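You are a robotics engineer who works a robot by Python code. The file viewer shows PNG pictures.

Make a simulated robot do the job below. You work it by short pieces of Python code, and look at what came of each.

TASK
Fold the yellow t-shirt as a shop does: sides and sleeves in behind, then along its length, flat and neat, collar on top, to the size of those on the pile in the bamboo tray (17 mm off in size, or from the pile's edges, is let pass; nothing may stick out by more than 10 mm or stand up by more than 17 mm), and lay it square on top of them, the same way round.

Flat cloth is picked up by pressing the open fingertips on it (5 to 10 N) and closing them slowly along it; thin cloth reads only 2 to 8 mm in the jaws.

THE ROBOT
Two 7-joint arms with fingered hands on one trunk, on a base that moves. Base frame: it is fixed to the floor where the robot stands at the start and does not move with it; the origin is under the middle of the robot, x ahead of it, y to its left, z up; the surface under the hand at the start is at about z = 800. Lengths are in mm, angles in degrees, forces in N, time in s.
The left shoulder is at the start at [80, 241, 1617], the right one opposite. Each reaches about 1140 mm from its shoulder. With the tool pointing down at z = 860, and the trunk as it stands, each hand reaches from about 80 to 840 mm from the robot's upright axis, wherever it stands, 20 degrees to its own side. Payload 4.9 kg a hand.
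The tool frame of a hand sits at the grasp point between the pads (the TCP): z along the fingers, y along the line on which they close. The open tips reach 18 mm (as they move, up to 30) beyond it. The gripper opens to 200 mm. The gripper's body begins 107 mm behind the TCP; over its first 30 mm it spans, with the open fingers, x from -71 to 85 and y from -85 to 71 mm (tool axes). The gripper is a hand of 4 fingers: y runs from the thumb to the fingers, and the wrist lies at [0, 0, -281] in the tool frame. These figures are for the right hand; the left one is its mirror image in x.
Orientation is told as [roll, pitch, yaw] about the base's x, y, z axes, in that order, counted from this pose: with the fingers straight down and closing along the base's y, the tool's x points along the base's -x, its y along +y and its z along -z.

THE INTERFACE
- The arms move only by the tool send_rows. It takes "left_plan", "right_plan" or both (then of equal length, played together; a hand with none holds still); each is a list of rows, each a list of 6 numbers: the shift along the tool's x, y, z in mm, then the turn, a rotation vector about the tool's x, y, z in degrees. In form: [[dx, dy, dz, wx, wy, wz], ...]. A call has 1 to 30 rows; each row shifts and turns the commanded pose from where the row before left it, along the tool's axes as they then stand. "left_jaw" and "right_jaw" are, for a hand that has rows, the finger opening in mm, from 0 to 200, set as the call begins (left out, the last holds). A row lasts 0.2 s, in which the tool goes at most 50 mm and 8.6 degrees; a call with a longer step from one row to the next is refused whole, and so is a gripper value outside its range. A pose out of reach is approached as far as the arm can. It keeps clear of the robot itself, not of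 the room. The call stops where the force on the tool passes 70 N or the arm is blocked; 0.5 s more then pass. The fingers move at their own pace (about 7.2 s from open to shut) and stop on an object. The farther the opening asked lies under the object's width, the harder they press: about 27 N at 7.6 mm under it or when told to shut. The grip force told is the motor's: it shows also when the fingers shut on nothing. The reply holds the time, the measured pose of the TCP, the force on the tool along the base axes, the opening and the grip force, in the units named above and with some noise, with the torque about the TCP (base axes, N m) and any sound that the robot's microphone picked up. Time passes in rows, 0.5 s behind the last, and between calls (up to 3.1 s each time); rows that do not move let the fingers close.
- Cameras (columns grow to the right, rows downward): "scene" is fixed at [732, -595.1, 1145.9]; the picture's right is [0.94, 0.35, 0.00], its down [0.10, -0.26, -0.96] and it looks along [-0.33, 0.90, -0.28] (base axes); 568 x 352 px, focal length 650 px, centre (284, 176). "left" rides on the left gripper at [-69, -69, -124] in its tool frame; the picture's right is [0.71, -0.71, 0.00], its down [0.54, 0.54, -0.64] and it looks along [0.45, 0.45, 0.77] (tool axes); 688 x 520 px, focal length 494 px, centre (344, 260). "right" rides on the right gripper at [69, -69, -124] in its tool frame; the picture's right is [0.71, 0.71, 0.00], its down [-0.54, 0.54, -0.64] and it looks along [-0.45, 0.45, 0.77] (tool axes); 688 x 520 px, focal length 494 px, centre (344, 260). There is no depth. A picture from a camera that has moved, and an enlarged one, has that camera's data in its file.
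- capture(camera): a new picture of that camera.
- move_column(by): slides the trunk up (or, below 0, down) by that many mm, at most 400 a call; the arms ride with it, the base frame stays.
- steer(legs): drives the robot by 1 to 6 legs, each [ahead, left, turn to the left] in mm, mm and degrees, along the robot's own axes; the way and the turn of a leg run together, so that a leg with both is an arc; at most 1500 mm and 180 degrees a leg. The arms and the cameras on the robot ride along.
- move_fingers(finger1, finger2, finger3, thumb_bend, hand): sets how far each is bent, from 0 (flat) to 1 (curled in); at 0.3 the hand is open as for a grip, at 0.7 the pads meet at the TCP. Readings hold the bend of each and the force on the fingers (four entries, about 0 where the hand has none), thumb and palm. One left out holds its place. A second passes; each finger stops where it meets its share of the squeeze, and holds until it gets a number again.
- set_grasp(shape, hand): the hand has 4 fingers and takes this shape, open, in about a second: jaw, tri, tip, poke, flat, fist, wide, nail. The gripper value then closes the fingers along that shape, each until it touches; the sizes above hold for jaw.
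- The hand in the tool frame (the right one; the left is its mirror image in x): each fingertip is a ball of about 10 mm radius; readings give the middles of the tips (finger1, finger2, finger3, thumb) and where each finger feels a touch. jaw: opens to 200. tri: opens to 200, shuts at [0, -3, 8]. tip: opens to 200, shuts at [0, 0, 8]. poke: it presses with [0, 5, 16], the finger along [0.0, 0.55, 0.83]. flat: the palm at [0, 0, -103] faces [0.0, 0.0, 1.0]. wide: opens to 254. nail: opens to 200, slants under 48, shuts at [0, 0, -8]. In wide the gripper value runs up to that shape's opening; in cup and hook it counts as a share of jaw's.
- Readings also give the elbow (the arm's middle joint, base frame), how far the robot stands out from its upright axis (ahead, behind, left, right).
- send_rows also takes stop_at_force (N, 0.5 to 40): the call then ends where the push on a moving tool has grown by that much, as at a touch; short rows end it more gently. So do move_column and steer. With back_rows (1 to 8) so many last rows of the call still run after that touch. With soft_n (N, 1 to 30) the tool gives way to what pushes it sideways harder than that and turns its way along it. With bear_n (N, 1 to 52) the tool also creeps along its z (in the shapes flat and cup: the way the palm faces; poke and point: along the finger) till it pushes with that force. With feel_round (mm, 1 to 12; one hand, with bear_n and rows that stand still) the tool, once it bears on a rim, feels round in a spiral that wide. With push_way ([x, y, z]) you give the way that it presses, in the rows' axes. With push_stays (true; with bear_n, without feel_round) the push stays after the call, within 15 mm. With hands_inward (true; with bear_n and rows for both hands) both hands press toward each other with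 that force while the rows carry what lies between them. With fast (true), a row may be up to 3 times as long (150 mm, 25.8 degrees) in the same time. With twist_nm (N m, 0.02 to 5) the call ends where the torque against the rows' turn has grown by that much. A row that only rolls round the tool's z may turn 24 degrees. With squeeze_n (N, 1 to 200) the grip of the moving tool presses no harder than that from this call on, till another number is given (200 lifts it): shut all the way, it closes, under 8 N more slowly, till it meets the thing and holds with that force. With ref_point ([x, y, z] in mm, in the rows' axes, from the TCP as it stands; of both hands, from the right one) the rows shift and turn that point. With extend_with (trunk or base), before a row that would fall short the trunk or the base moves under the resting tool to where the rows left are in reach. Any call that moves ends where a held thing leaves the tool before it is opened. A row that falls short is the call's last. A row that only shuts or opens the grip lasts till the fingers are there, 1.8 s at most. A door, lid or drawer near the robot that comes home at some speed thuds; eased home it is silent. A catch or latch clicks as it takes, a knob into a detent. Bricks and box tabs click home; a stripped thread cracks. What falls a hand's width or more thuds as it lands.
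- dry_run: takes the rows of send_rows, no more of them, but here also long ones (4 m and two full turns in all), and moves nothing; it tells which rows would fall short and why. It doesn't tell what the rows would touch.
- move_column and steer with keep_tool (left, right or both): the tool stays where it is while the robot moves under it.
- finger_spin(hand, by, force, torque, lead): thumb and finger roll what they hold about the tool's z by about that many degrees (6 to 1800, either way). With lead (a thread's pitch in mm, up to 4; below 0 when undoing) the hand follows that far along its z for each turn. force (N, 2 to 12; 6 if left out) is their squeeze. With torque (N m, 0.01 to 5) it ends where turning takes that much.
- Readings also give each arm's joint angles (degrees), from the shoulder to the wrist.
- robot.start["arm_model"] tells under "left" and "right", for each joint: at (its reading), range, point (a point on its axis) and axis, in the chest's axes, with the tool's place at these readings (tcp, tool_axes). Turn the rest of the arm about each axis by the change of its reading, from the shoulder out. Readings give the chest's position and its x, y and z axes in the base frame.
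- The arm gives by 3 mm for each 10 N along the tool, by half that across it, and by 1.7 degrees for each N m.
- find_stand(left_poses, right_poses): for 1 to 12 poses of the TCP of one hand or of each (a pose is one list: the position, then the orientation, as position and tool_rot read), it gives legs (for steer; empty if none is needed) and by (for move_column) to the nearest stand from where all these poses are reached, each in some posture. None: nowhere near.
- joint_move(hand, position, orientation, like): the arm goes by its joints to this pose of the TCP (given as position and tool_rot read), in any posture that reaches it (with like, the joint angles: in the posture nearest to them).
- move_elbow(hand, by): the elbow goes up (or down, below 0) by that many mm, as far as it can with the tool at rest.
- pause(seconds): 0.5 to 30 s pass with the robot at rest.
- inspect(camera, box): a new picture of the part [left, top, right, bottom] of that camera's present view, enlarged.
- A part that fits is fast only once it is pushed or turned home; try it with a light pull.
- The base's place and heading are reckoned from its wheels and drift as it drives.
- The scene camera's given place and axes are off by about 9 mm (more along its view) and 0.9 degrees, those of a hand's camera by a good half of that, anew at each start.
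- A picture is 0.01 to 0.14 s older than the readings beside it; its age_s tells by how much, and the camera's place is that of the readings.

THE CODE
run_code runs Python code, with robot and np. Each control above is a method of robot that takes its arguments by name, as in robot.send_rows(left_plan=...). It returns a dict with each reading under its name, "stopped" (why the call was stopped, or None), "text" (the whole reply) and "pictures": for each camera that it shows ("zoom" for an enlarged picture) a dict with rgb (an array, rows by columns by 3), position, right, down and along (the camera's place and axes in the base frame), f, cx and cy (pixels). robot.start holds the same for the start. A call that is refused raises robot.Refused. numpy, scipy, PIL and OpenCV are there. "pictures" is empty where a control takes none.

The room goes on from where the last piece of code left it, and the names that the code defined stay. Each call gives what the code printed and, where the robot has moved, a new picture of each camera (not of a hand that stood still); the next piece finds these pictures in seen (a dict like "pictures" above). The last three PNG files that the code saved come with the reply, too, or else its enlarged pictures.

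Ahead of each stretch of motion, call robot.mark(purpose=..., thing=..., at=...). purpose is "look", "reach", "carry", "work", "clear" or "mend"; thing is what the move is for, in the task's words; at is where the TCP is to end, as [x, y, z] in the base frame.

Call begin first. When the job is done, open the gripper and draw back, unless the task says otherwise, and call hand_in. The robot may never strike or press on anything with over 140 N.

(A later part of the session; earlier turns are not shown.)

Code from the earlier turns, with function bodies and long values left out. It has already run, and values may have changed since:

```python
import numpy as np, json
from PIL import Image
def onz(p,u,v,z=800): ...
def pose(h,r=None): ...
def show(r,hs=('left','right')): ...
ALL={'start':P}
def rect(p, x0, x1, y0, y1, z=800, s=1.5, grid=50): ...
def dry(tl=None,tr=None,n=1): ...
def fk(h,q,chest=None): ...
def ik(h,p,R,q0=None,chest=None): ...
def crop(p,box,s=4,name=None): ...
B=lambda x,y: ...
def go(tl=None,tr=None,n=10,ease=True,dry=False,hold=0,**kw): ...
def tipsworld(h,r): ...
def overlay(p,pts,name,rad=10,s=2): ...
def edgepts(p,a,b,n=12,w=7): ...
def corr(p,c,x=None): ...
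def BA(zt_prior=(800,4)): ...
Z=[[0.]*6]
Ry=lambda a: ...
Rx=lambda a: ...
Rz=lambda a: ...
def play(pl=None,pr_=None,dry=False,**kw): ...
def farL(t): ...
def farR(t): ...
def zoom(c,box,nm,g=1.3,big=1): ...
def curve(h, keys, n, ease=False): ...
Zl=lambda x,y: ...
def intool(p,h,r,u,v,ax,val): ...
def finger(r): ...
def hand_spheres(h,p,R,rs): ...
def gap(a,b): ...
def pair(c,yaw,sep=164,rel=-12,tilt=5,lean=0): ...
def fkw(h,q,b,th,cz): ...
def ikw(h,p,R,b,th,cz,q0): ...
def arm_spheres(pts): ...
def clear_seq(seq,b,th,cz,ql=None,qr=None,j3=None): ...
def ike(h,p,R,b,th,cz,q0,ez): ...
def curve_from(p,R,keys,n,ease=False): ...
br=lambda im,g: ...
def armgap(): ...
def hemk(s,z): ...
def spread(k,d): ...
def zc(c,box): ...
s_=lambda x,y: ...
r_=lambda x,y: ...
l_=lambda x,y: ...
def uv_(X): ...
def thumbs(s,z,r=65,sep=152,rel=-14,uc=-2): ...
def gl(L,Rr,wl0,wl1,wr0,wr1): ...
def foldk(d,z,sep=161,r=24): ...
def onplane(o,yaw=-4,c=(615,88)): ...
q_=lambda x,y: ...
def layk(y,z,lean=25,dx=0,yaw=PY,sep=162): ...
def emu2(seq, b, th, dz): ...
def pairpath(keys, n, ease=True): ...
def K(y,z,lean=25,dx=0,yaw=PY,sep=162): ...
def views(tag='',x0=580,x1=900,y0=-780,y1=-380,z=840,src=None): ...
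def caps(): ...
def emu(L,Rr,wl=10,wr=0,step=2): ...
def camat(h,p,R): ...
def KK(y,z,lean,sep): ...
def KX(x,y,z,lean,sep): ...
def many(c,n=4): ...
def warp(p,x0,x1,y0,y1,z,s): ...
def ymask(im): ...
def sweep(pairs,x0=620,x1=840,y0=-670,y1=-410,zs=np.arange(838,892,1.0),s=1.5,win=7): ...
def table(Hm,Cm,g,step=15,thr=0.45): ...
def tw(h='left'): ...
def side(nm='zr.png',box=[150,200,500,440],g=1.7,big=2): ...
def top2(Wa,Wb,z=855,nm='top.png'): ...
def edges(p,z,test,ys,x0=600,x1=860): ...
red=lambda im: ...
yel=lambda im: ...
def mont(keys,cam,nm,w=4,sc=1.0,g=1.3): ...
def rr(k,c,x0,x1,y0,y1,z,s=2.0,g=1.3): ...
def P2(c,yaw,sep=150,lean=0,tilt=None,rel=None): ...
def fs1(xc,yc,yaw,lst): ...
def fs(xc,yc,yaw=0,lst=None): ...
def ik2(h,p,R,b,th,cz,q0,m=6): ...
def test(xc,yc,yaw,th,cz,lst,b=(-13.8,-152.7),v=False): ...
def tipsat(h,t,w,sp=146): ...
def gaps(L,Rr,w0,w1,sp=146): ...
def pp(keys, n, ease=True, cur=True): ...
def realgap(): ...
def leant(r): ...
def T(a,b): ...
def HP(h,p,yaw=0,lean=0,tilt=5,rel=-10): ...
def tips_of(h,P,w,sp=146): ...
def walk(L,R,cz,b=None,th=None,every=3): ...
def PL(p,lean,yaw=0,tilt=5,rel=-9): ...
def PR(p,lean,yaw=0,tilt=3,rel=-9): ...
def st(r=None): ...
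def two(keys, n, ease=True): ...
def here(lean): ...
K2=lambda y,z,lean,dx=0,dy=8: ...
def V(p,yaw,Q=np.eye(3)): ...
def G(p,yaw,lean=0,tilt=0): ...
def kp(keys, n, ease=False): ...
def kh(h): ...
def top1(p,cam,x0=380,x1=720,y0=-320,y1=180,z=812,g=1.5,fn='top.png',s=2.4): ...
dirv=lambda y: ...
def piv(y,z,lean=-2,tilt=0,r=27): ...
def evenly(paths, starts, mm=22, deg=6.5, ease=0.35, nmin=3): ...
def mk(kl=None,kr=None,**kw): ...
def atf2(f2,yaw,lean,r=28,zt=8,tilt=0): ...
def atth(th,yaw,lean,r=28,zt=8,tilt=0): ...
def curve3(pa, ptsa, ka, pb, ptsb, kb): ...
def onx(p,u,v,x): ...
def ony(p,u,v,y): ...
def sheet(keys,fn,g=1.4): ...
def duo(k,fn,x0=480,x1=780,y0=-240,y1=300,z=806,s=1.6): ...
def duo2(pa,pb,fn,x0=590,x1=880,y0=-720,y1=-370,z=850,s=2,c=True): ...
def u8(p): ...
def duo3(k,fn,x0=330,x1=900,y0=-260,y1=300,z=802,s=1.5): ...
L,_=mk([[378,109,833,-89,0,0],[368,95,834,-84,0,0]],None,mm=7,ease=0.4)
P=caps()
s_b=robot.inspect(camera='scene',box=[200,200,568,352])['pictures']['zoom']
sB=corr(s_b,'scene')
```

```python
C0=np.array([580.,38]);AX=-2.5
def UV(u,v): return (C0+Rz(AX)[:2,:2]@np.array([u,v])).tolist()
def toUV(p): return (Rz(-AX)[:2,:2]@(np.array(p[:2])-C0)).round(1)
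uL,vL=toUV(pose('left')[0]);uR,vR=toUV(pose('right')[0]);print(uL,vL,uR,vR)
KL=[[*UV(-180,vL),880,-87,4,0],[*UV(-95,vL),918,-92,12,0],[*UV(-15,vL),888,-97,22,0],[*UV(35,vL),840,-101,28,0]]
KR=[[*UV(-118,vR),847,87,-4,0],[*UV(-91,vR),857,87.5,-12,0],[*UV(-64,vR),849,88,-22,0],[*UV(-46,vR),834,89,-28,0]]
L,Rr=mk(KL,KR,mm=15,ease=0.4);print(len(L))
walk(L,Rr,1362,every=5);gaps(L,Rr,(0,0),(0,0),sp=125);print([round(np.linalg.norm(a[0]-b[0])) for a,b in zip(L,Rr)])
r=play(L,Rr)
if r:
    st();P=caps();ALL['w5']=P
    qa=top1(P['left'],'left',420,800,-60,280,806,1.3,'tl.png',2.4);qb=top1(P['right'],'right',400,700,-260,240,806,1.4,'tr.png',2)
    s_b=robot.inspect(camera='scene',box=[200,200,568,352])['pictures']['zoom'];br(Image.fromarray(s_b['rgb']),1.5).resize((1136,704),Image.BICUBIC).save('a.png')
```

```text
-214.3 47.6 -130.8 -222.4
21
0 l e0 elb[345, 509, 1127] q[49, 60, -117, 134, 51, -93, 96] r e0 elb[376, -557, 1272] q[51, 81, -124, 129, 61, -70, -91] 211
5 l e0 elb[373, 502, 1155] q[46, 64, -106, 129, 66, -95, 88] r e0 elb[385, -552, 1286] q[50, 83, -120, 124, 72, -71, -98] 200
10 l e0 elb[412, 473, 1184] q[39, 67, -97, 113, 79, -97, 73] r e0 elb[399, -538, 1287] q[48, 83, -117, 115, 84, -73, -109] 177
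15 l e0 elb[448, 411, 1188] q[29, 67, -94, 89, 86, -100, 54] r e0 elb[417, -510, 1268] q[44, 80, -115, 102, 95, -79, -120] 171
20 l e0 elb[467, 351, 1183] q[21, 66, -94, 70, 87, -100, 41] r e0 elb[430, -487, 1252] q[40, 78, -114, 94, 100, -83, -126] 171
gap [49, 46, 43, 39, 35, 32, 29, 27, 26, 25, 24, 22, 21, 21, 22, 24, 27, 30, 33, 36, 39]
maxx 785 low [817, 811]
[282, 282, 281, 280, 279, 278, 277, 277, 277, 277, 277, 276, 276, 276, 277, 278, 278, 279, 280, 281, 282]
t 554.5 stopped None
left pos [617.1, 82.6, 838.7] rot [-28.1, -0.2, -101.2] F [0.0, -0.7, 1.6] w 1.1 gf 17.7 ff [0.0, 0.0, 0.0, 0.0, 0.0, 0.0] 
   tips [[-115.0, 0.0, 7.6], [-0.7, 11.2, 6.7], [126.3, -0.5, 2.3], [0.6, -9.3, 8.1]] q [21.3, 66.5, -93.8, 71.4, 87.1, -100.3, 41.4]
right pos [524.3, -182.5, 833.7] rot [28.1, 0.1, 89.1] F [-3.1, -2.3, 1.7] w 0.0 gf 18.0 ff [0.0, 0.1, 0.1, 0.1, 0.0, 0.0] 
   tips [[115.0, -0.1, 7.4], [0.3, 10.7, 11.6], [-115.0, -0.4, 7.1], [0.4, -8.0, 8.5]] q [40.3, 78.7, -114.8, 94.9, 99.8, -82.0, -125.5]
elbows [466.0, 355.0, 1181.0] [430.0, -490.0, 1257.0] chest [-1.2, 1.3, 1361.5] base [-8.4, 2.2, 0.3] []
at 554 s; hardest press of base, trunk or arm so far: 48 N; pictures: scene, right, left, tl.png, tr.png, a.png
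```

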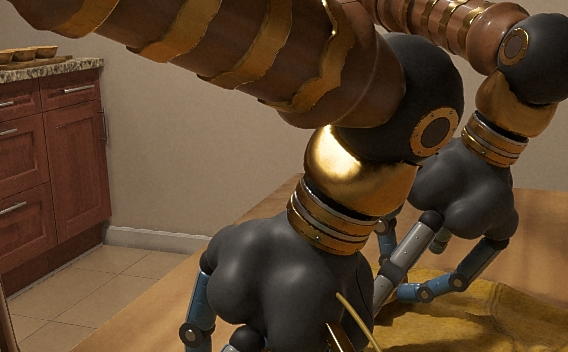

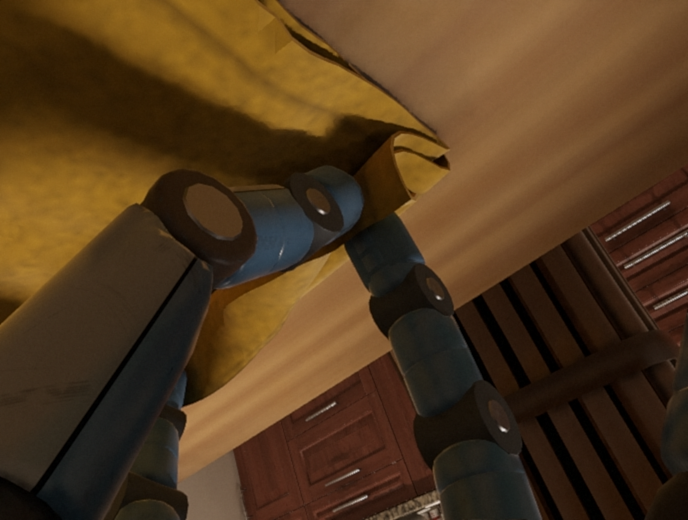

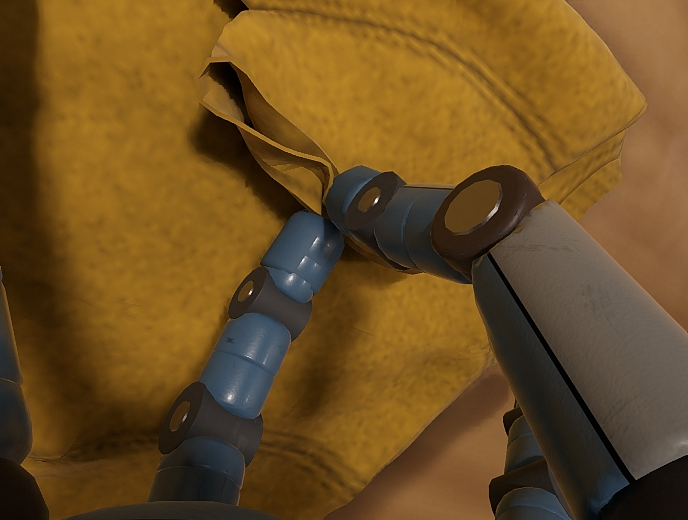

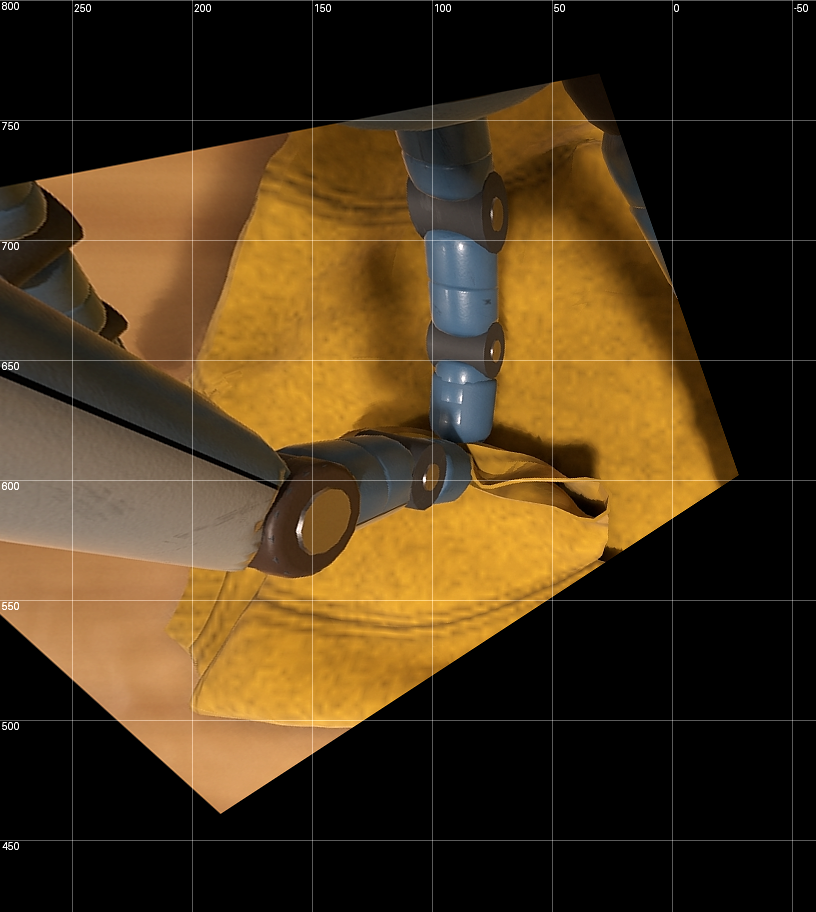

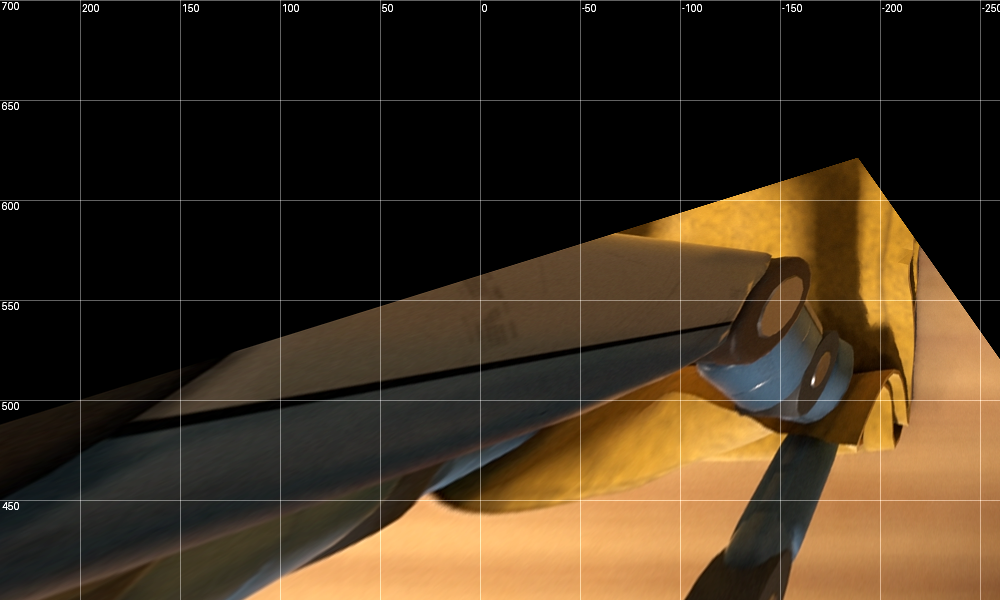

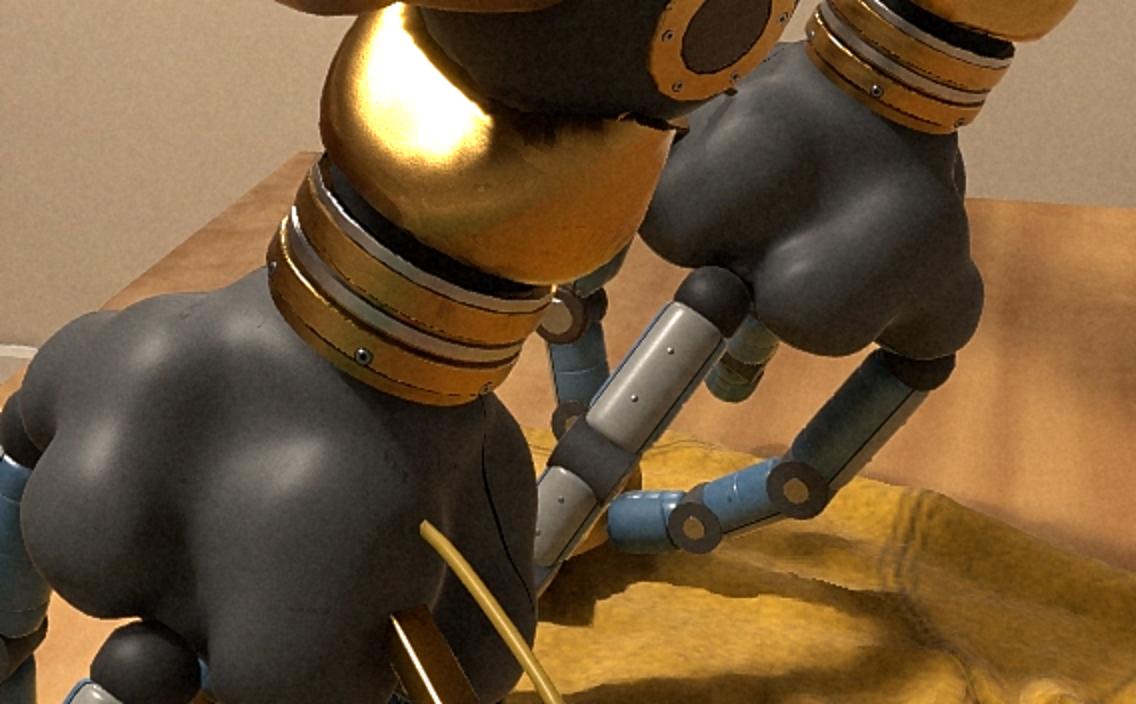

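```python
z=zoom('right',[150,100,480,430],'a.png',2.0,big=1.6)
z2=zoom('left',[140,0,440,226],'b.png',1.6,big=1.5)
q=corr(P['right'],'right');print(q['position'].round())
for uv in [(200,400),(230,382),(262,352),(290,310),(320,272),(345,247),(420,192),(447,168),(212,292),(250,283)]:
    print(uv,[onz(q,*uv,zz)[:2].round().tolist() for zz in (806,815,825,835)])
```

```text
[ 641. -251.  911.]
(200, 400) [[447.0, 14.0], [464.0, -9.0], [482.0, -34.0], [501.0, -59.0]]
(230, 382) [[442.0, -13.0], [459.0, -33.0], [478.0, -56.0], [497.0, -79.0]]
(262, 352) [[449.0, -54.0], [465.0, -71.0], [484.0, -90.0], [502.0, -108.0]]
(290, 310) [[467.0, -99.0], [482.0, -113.0], [498.0, -127.0], [515.0, -141.0]]
(320, 272) [[477.0, -133.0], [491.0, -143.0], [507.0, -154.0], [523.0, -166.0]]
(345, 247) [[480.0, -152.0], [494.0, -161.0], [510.0, -170.0], [525.0, -180.0]]
(420, 192) [[477.0, -193.0], [491.0, -198.0], [507.0, -204.0], [523.0, -209.0]]
(447, 168) [[479.0, -208.0], [493.0, -211.0], [508.0, -216.0], [524.0, -220.0]]
(212, 292) [[518.0, -106.0], [529.0, -118.0], [540.0, -132.0], [552.0, -146.0]]
(250, 283) [[505.0, -116.0], [517.0, -128.0], [530.0, -141.0], [543.0, -153.0]]
at 554 s; hardest press of base, trunk or arm so far: 48 N; pictures: a.png, b.png
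```

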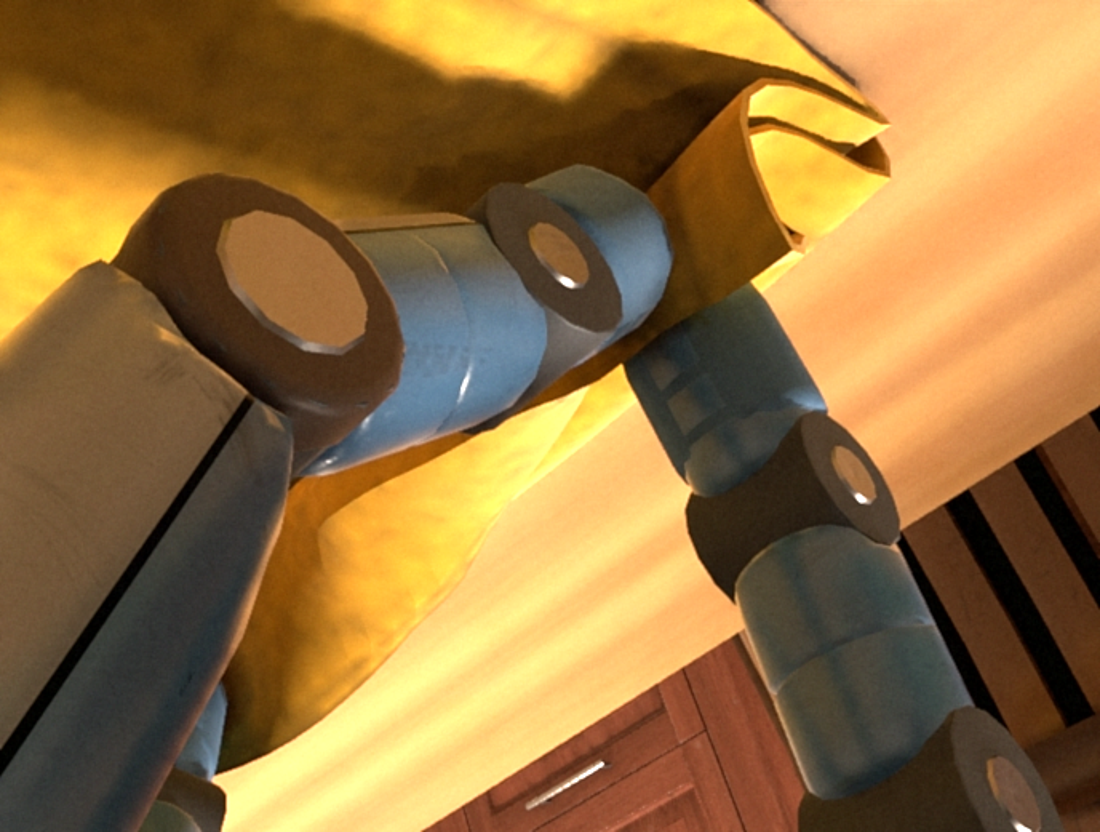

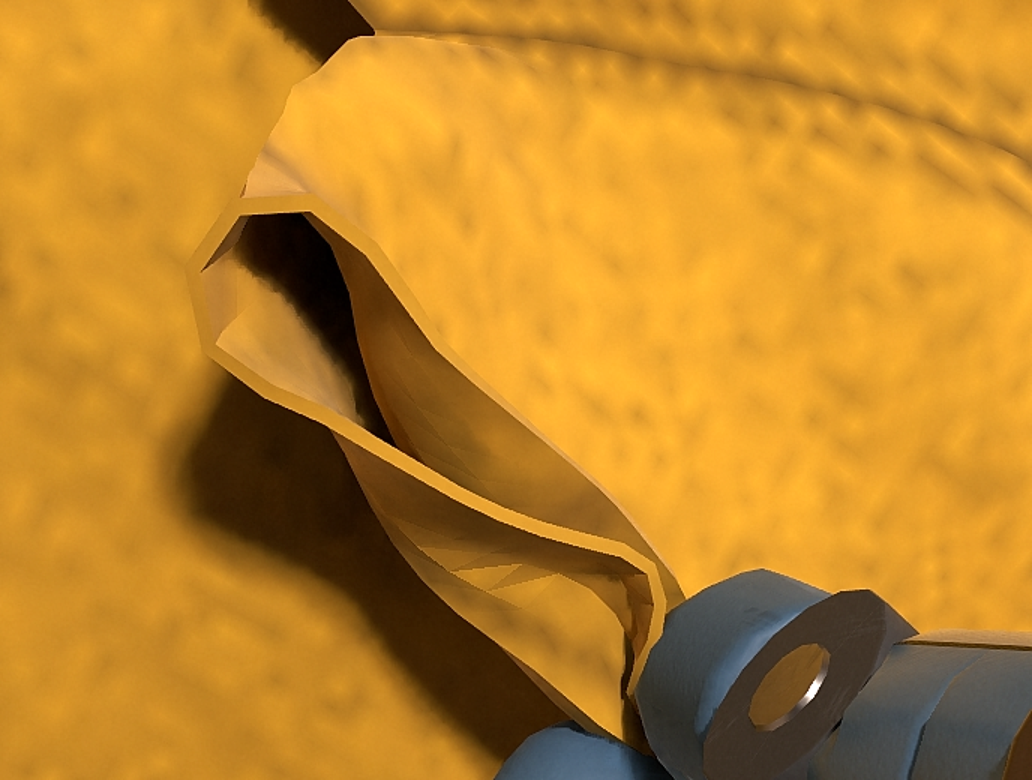

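```python
KL=[[*UV(37,vL+4),839,-101,28,0]]
KR=[[*UV(-40,vR-8),838,89,-28,0],[*UV(-31,vR-12),836,89,-28,0]]
L,Rr=mk(KL,KR,mm=4,ease=0.4);print(len(L))
r=play(L,Rr)
if r:
    st();P=caps();ALL['w6']=P
    qa=top1(P['left'],'left',420,800,-60,280,806,1.3,'tl.png',2.4);qb=top1(P['right'],'right',400,700,-260,240,806,1.4,'tr.png',2)
    z=zoom('right',[150,100,480,430],'a.png',2.0,big=1.6)
```

```text
6
t 556.0 stopped None
left pos [619.7, 88.0, 839.1] rot [-28.1, -0.2, -101.1] F [-0.8, -0.7, 1.8] w 1.1 gf 18.0 ff [0.1, 0.0, 0.1, 0.0, 0.1, 0.0] 
   tips [[-115.0, 0.0, 7.6], [-0.7, 11.2, 6.7], [126.3, -0.5, 2.3], [0.6, -9.3, 8.1]] q [21.6, 67.2, -94.6, 71.2, 87.7, -99.8, 40.9]
right pos [539.2, -194.3, 836.1] rot [28.1, 0.1, 89.1] F [-1.2, -2.4, 1.4] w 0.0 gf 17.8 ff [0.1, 0.0, 0.0, 0.0, 0.0, 0.0] 
   tips [[115.0, -0.1, 7.4], [0.3, 10.7, 11.6], [-115.0, -0.4, 7.1], [0.4, -8.0, 8.5]] q [40.4, 78.7, -114.2, 92.5, 100.2, -83.1, -127.8]
elbows [467.0, 358.0, 1186.0] [430.0, -490.0, 1258.0] chest [-1.0, 1.3, 1362.4] base [-8.4, 2.2, 0.3] []
at 556 s; hardest press of base, trunk or arm so far: 48 N; pictures: scene, right, left, tl.png, tr.png, a.png
```

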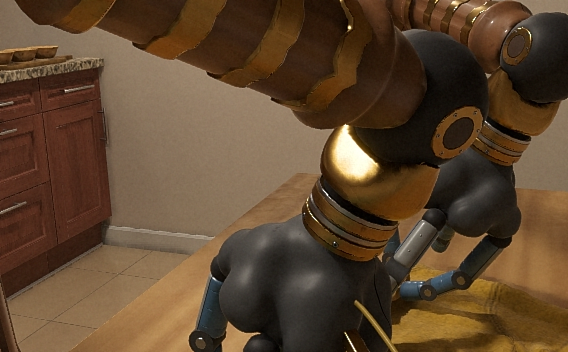

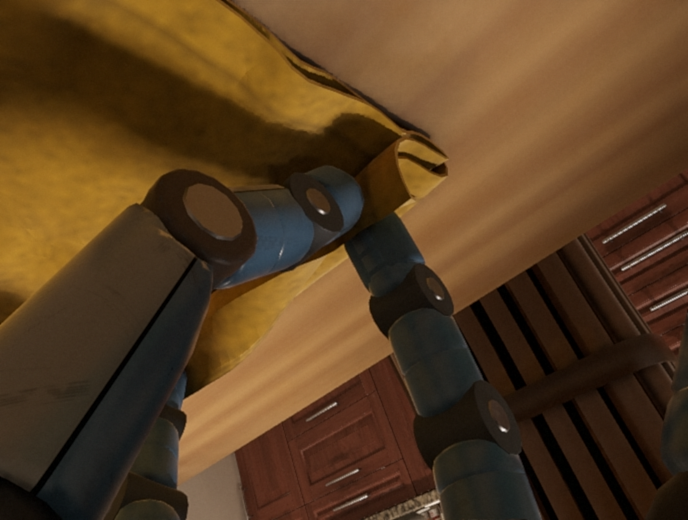

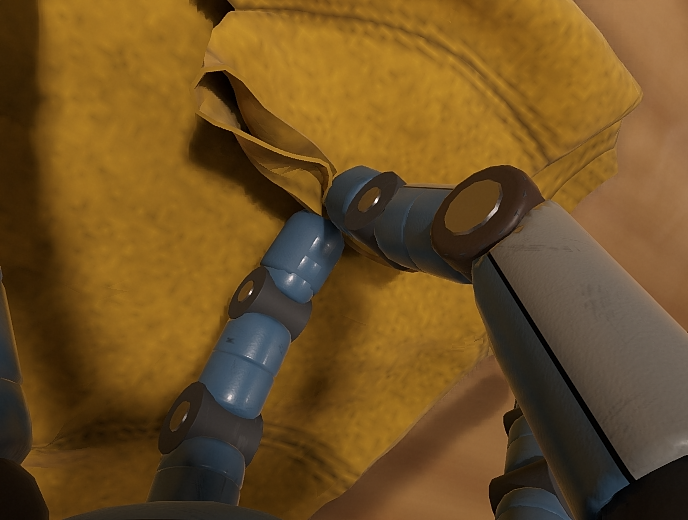

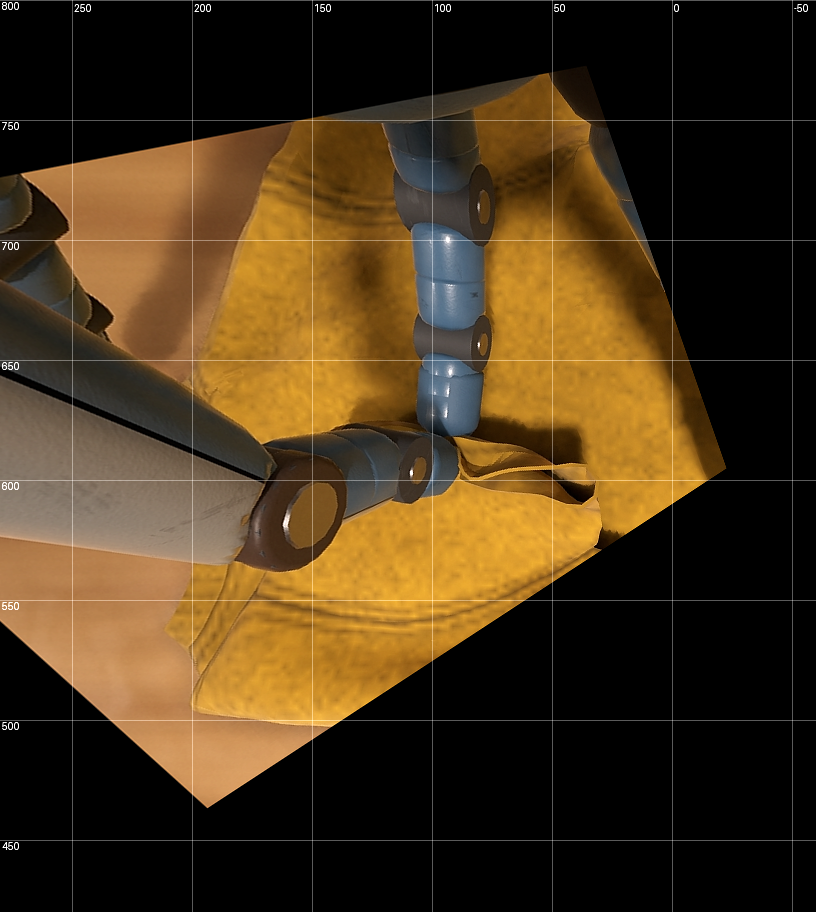

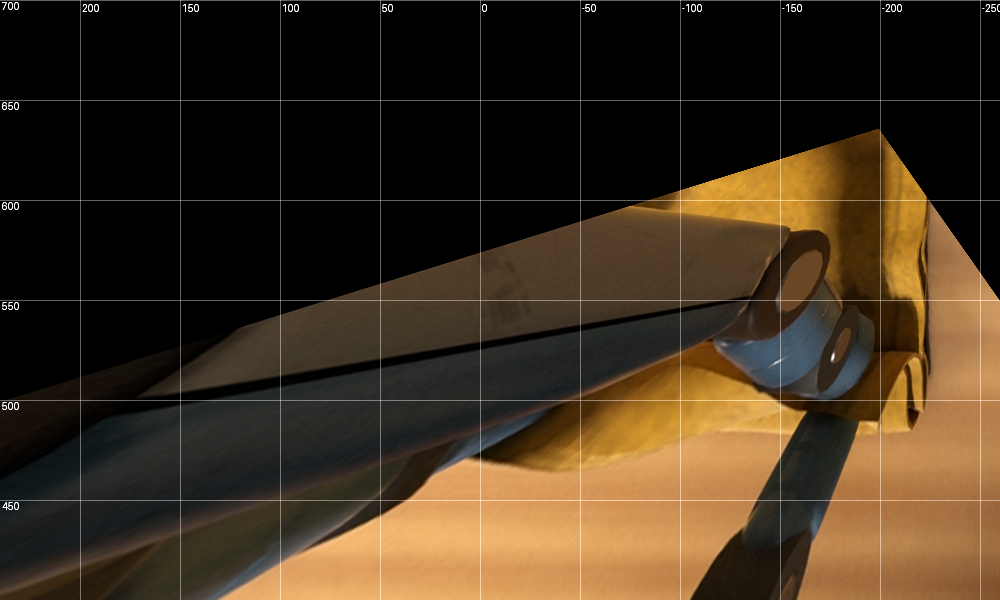

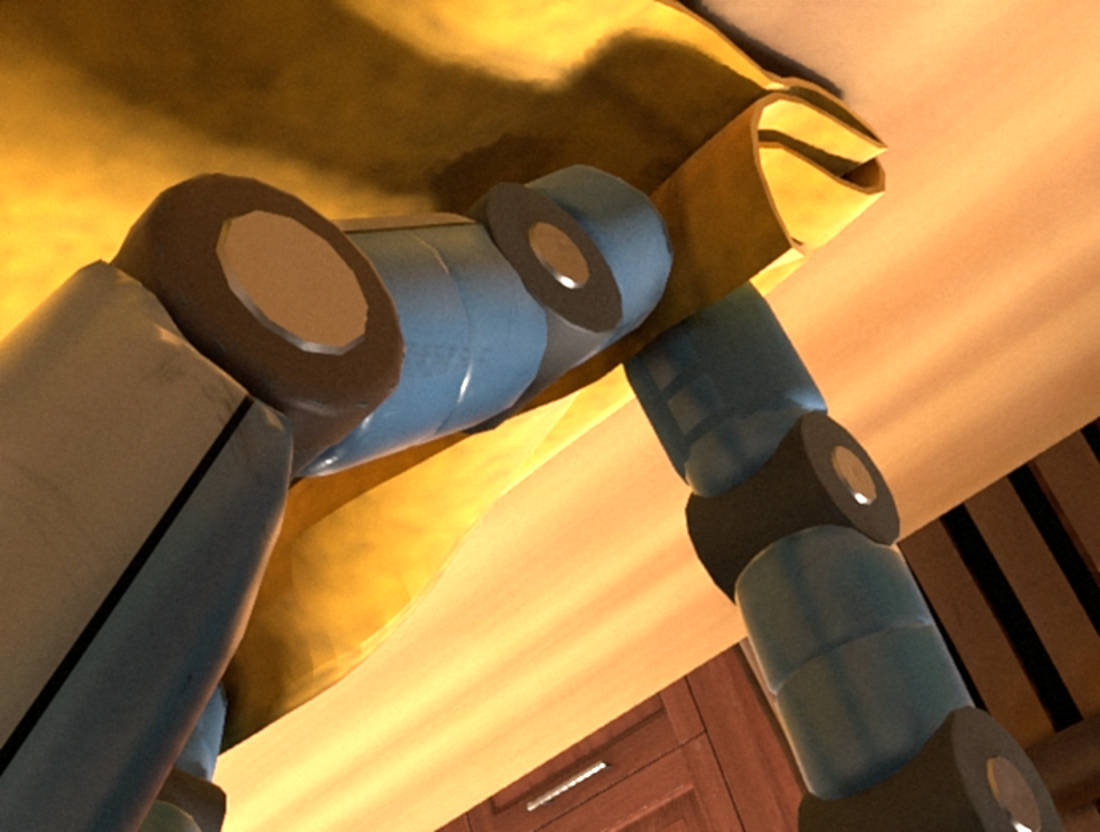

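```python
robot.mark(purpose='clear',thing='near flap of the yellow t-shirt',at=[610,-185,880])
k=kh('right')
Rr=[pose('right')]+kp([k,[545,-194,836,89,-14,0],[554,-194,830,89,4,0]],6)+kp([[554,-194,830,89,4,0],[580,-194,829,89,5,0],[600,-193,836,89,3,0],[606,-188,880,89,0,0]],9)
for i in (3,6,9,12): print(tips_of('right',Rr[i],22)[[1,3]].tolist())
r=play(None,Rr,right_jaw=22)
if r:
    st();realgap();P=caps();ALL['w7']=P
    qb=top1(P['right'],'right',400,700,-260,240,806,1.4,'tr.png',2)
```

```text
[[522.7, -193.6, 833.3], [563.4, -194.3, 823.2]]
[[533.6, -193.6, 820.6], [575.5, -194.4, 823.5]]
[[559.8, -193.6, 819.2], [601.6, -194.4, 822.9]]
[[579.5, -192.6, 826.9], [621.4, -193.4, 829.1]]
t 560.5 stopped None
left pos [619.4, 87.7, 839.3] rot [-28.1, -0.2, -101.1] F [-0.7, -0.6, 1.9] w 1.1 gf 18.7 ff [0.0, 0.0, 0.0, 0.1, 0.0, 0.0] 
   tips [[-115.0, 0.0, 7.6], [-0.7, 11.2, 6.7], [126.3, -0.5, 2.3], [0.6, -9.3, 8.1]] q [21.7, 67.2, -94.6, 71.3, 87.7, -99.8, 41.0]
right pos [605.4, -188.2, 880.2] rot [-0.1, -0.1, 89.0] F [-2.3, 0.4, 0.9] w 23.3 gf 0.1 ff [0.1, 0.1, 0.0, 0.0, 0.1, 0.0] 
   tips [[140.1, 0.0, -7.1], [-0.6, 21.4, 7.7], [-144.2, -0.3, -11.6], [0.0, -21.9, 8.1]] q [45.1, 86.9, -113.7, 109.6, 78.1, -68.7, -111.2]
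elbows [467.0, 359.0, 1186.0] [416.0, -526.0, 1321.0] chest [-1.2, 1.1, 1362.0] base [-8.4, 2.2, 0.3] []
Larm 203 Rarm 219 hands 15 fk err [7, 7]
at 561 s; hardest press of base, trunk or arm so far: 48 N; pictures: scene, right, tr.png
```

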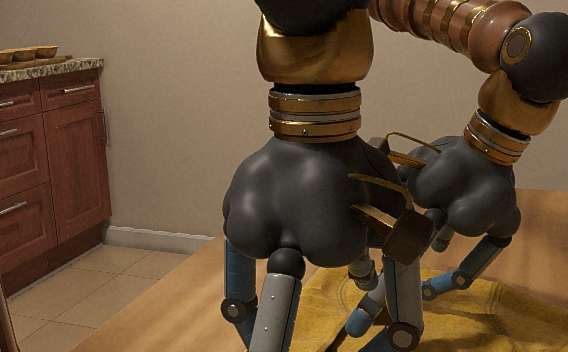

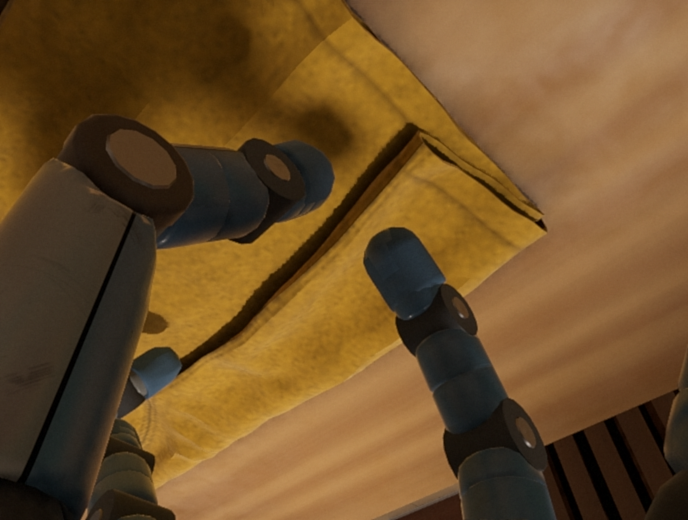

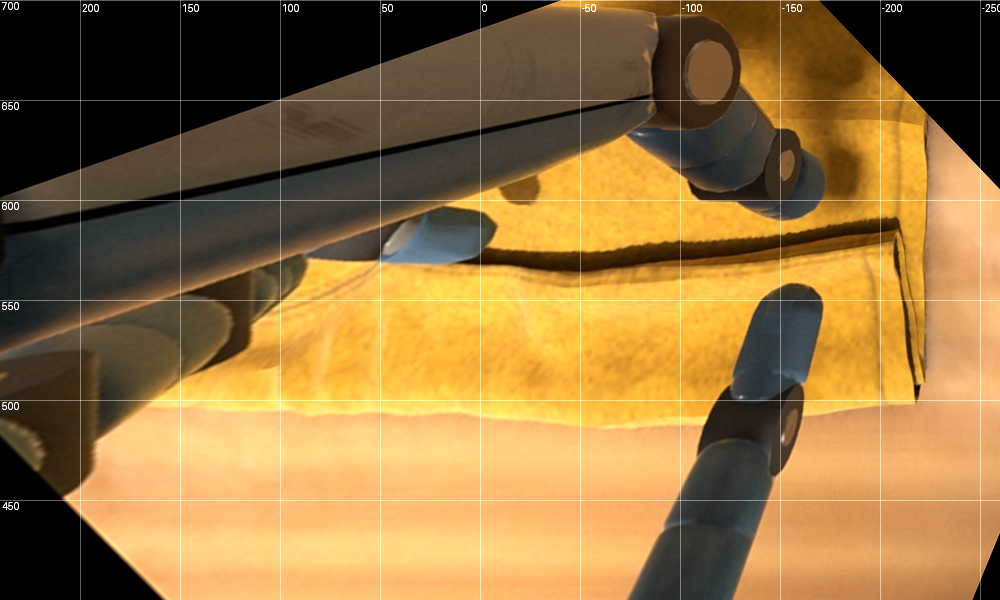

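```python
robot.mark(purpose='clear',thing='near sleeve of the yellow t-shirt',at=[690,85,880])
k=kh('left')
L=[pose('left')]+kp([k,[625,87,839,-101,14,0],[633,85,832,-101,-4,0]],6)+kp([[633,85,832,-101,-4,0],[660,81,831,-100,-5,0],[684,80,839,-99,-3,0],[697,84,880,-97,0,0]],9)
Rr=kp([kh('right'),[640,-195,892,89,0,0],[700,-205,905,89,0,0]],len(L),True)
gaps(L,Rr,(0,22),(22,22))
r=play(L,Rr,left_jaw=22)
robot.mark(purpose='reach',thing='far sleeve and hem corner of the yellow t-shirt',at=[790,85,823])
L,Rr=mk([[730,92,915,-96,0,0],[770,95,915,-96,0,0]],[[735,-208,910,88,0,0],[748,-205,905,88,0,0]],mm=14,ease=0.3)
r=play(L,Rr,left_jaw=32,right_jaw=32)
if r:
    st();realgap();P=caps();ALL['w8']=P
    qa=top1(P['left'],'left',600,900,-60,280,803,1.3,'tl.png',2.8);qb=top1(P['right'],'right',440,820,-260,240,804,1.4,'tr.png',2)
```

```text
gap [-1, -1, 0, 1, 6, 12, 21, 20, 20, 21, 21, 21, 20, 17, 9, 2]
maxx 787 low [810, 862]
t 564.1 stopped None
left pos [696.7, 84.3, 880.5] rot [0.1, 0.1, -96.8] F [0.3, -0.7, -0.2] w 22.7 gf 0.0 ff [0.0, 0.1, 0.0, 0.1, 0.1, 0.1] 
   tips [[-146.1, 0.1, -12.7], [-0.2, 21.0, 8.1], [142.5, 0.0, -10.6], [-0.4, -21.7, 8.0]] q [30.4, 70.5, -94.4, 89.6, 70.0, -85.6, 53.7]
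right pos [699.7, -205.3, 904.8] rot [0.0, -0.1, 89.0] F [-2.1, -1.2, 0.6] w 23.3 gf 0.0 ff [0.0, 0.0, 0.1, 0.1, 0.0, 0.0] 
   tips [[140.1, 0.0, -7.1], [-0.6, 21.4, 7.7], [-144.2, -0.3, -11.6], [0.0, -21.9, 8.1]] q [41.1, 87.2, -109.2, 94.6, 85.2, -70.8, -123.9]
t 566.0 stopped None
left pos [769.9, 95.6, 914.6] rot [-0.2, -0.2, -96.3] F [-0.8, 0.1, 1.6] w 32.5 gf 0.1 ff [0.0, 0.0, 0.0, 0.0, 0.0, 0.0] 
   tips [[-144.6, 0.0, -11.8], [-0.6, 25.5, 8.3], [142.5, 0.0, -10.6], [0.2, -26.5, 8.0]] q [25.5, 73.7, -89.9, 76.4, 74.2, -86.2, 44.9]
right pos [748.4, -204.9, 904.9] rot [0.2, 0.4, 87.8] F [-1.0, -2.4, -0.4] w 33.2 gf 0.0 ff [0.0, 0.0, 0.1, 0.1, 0.0, 0.1] 
   tips [[140.1, 0.0, -7.1], [0.3, 25.5, 8.1], [-142.8, 0.2, -9.5], [-0.1, -26.3, 8.3]] q [36.7, 86.3, -108.0, 84.6, 87.5, -72.0, -128.6]
elbows [475.0, 393.0, 1237.0] [454.0, -471.0, 1321.0] chest [-0.4, 1.5, 1362.4] base [-8.4, 2.2, 0.3] []
Larm 231 Rarm 227 hands -3 fk err [8, 9]
at 566 s; hardest press of base, trunk or arm so far: 48 N; pictures: scene, right, left, tl.png, tr.png
```

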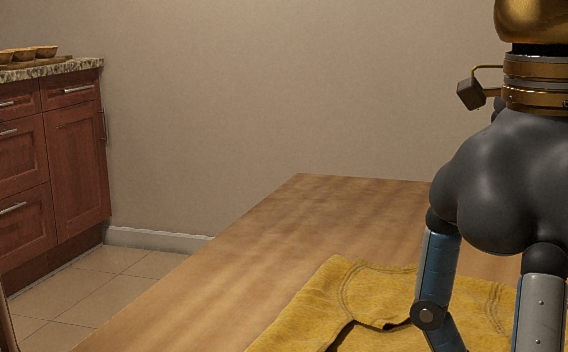

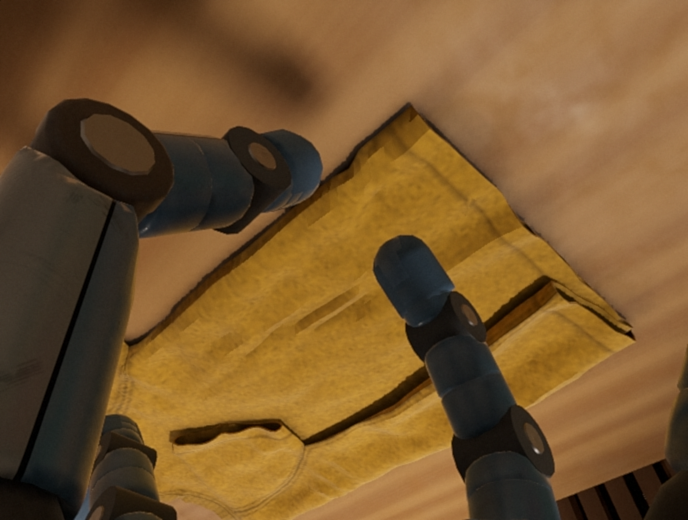

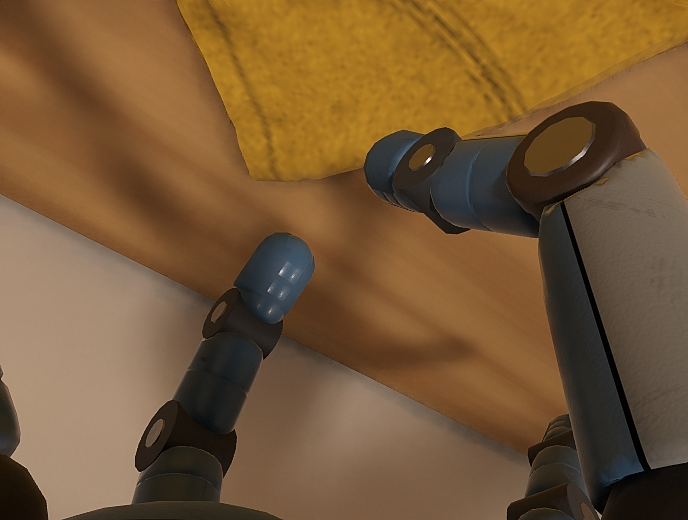

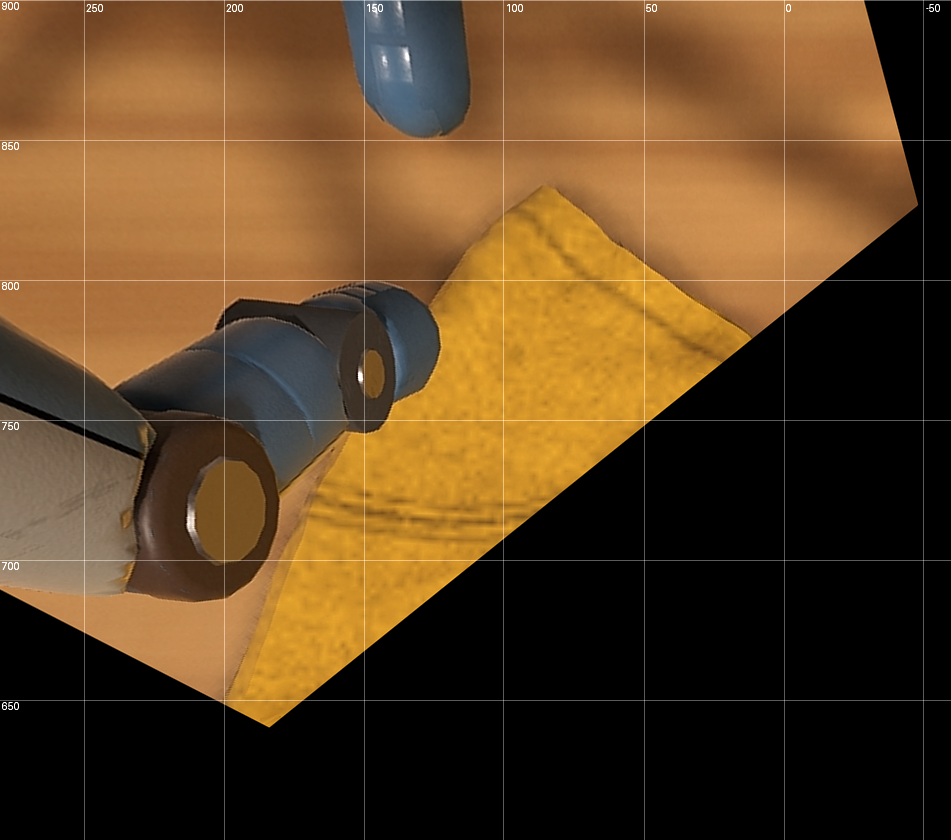

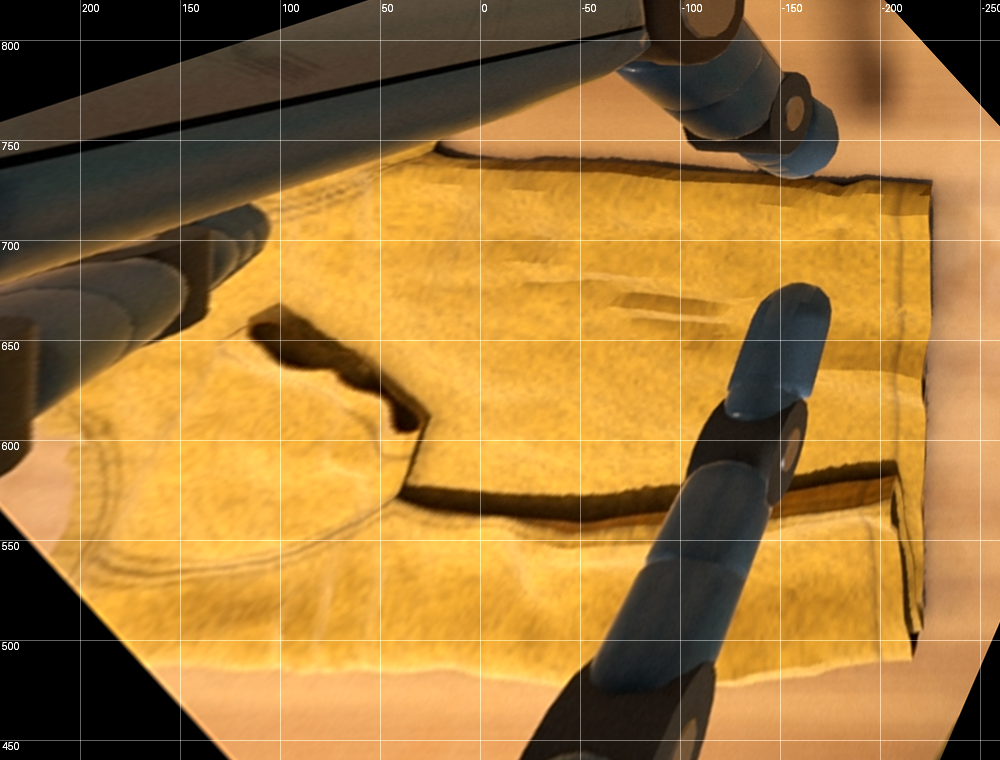

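```python
L,Rr=mk([[792,82,870,-106,0,0],[798.5,71,823,-110,0,0]],[[717,-210,868,90,0,0],[709.5,-206,823,91,0,0]],mm=12,ease=0.5)
gaps(L,Rr,(32,32),(32,32));walk(L,Rr,1362,every=4)
print(tips_of('left',L[-1],32)[[1,3]].tolist(),tips_of('right',Rr[-1],32)[[1,3]].tolist())
```

```text
gap [-7, -3, 4, 11, 14, 17, 19, 20, 20]
maxx 877 low [804, 804]
0 l e0 elb[478, 381, 1235] q[24, 73, -90, 73, 74, -85, 42] r e0 elb[454, -470, 1315] q[37, 85, -109, 84, 87, -72, -130] 226
4 l e0 elb[484, 346, 1221] q[19, 71, -91, 64, 74, -81, 30] r e0 elb[444, -483, 1297] q[39, 83, -111, 87, 84, -69, -129] 230
8 l e0 elb[483, 321, 1204] q[16, 69, -92, 58, 73, -78, 24] r e0 elb[444, -475, 1274] q[38, 80, -113, 85, 82, -66, -129] 220
[[822.9, 62.1, 815.0], [774.1, 79.9, 815.0]] [[683.5, -206.5, 815.0], [735.5, -205.5, 815.0]]
at 566 s; hardest press of base, trunk or arm so far: 48 N; pictures: none, as the robot has not moved
```

```python
L,Rr=mk([[783,96,905,-99,0,0],[795,81,868,-107,0,0],[798.5,71,823,-110,0,0]],[[732,-214,890,90,0,0],[713,-210,858,91,0,0],[709.5,-206,823,91,0,0]],mm=12,ease=0.4)
gaps(L,Rr,(32,32),(32,32))
r=play(L,Rr)
robot.mark(purpose='work',thing='pinch the far sleeve and hem corner of the yellow t-shirt',at=[813,66,820])
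r=robot.send_rows(left_plan=Z*5,right_plan=Z*5,bear_n=7);show(r);print(tw('left')[[1,3]],tw('right')[[1,3]])
zoom('left',[200,90,480,300],'a.png',1.6);zoom('right',[220,90,500,300],'b.png',1.9)
```

```text
gap [0, 10, 18, 21, 21, 21, 20, 20, 20, 20]
maxx 877 low [804, 804]
t 568.9 stopped None
left pos [798.8, 71.0, 822.9] rot [0.0, 0.6, -109.9] F [0.5, -1.5, 0.4] w 32.5 gf 0.1 ff [0.1, 0.0, 0.0, 0.1, 0.0, 0.1] 
   tips [[-145.8, 0.6, -13.1], [-0.6, 25.5, 8.3], [142.5, 0.0, -10.6], [0.2, -26.5, 8.0]] q [17.0, 69.2, -91.8, 60.6, 71.8, -78.5, 25.7]
right pos [709.5, -205.9, 822.6] rot [0.0, -0.3, 90.8] F [-3.5, 1.2, 0.8] w 33.2 gf 0.1 ff [0.0, 0.0, 0.0, 0.0, 0.0, 0.0] 
   tips [[140.1, 0.0, -7.1], [0.3, 25.5, 8.1], [-143.6, 0.2, -11.1], [-0.1, -26.3, 8.3]] q [38.4, 81.1, -113.3, 87.1, 81.4, -66.1, -128.2]
t 570.4 stopped None
left pos [798.9, 72.2, 819.8] rot [-0.3, 0.6, -109.9] F [-0.9, -0.4, 8.3] w 31.5 gf 0.0 ff [0.0, 0.0, 0.0, 0.0, 0.0, 0.0] 
   tips [[-145.8, 0.6, -13.1], [-0.6, 25.5, 8.3], [142.5, 0.0, -10.6], [-0.5, -25.2, 8.3]] q [16.5, 69.0, -91.6, 59.4, 71.9, -78.5, 24.9]
right pos [709.1, -205.6, 819.6] rot [0.2, -0.3, 90.7] F [-2.3, 1.2, 7.4] w 33.8 gf 0.1 ff [0.1, 0.0, 0.1, 0.0, 0.0, 0.0] 
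   tips [[140.1, 0.0, -7.1], [0.4, 25.3, 7.1], [-143.6, 0.2, -11.1], [-0.1, -26.3, 8.3]] q [38.2, 80.7, -113.3, 86.3, 81.6, -66.2, -128.7]
[[822.7  63.1 811.4]
 [775.   80.4 811.6]] [[ 683.8 -206.3  812.6]
 [ 735.4 -205.1  811.2]]
at 570 s; hardest press of base, trunk or arm so far: 48 N; pictures: scene, right, left, a.png, b.png
```

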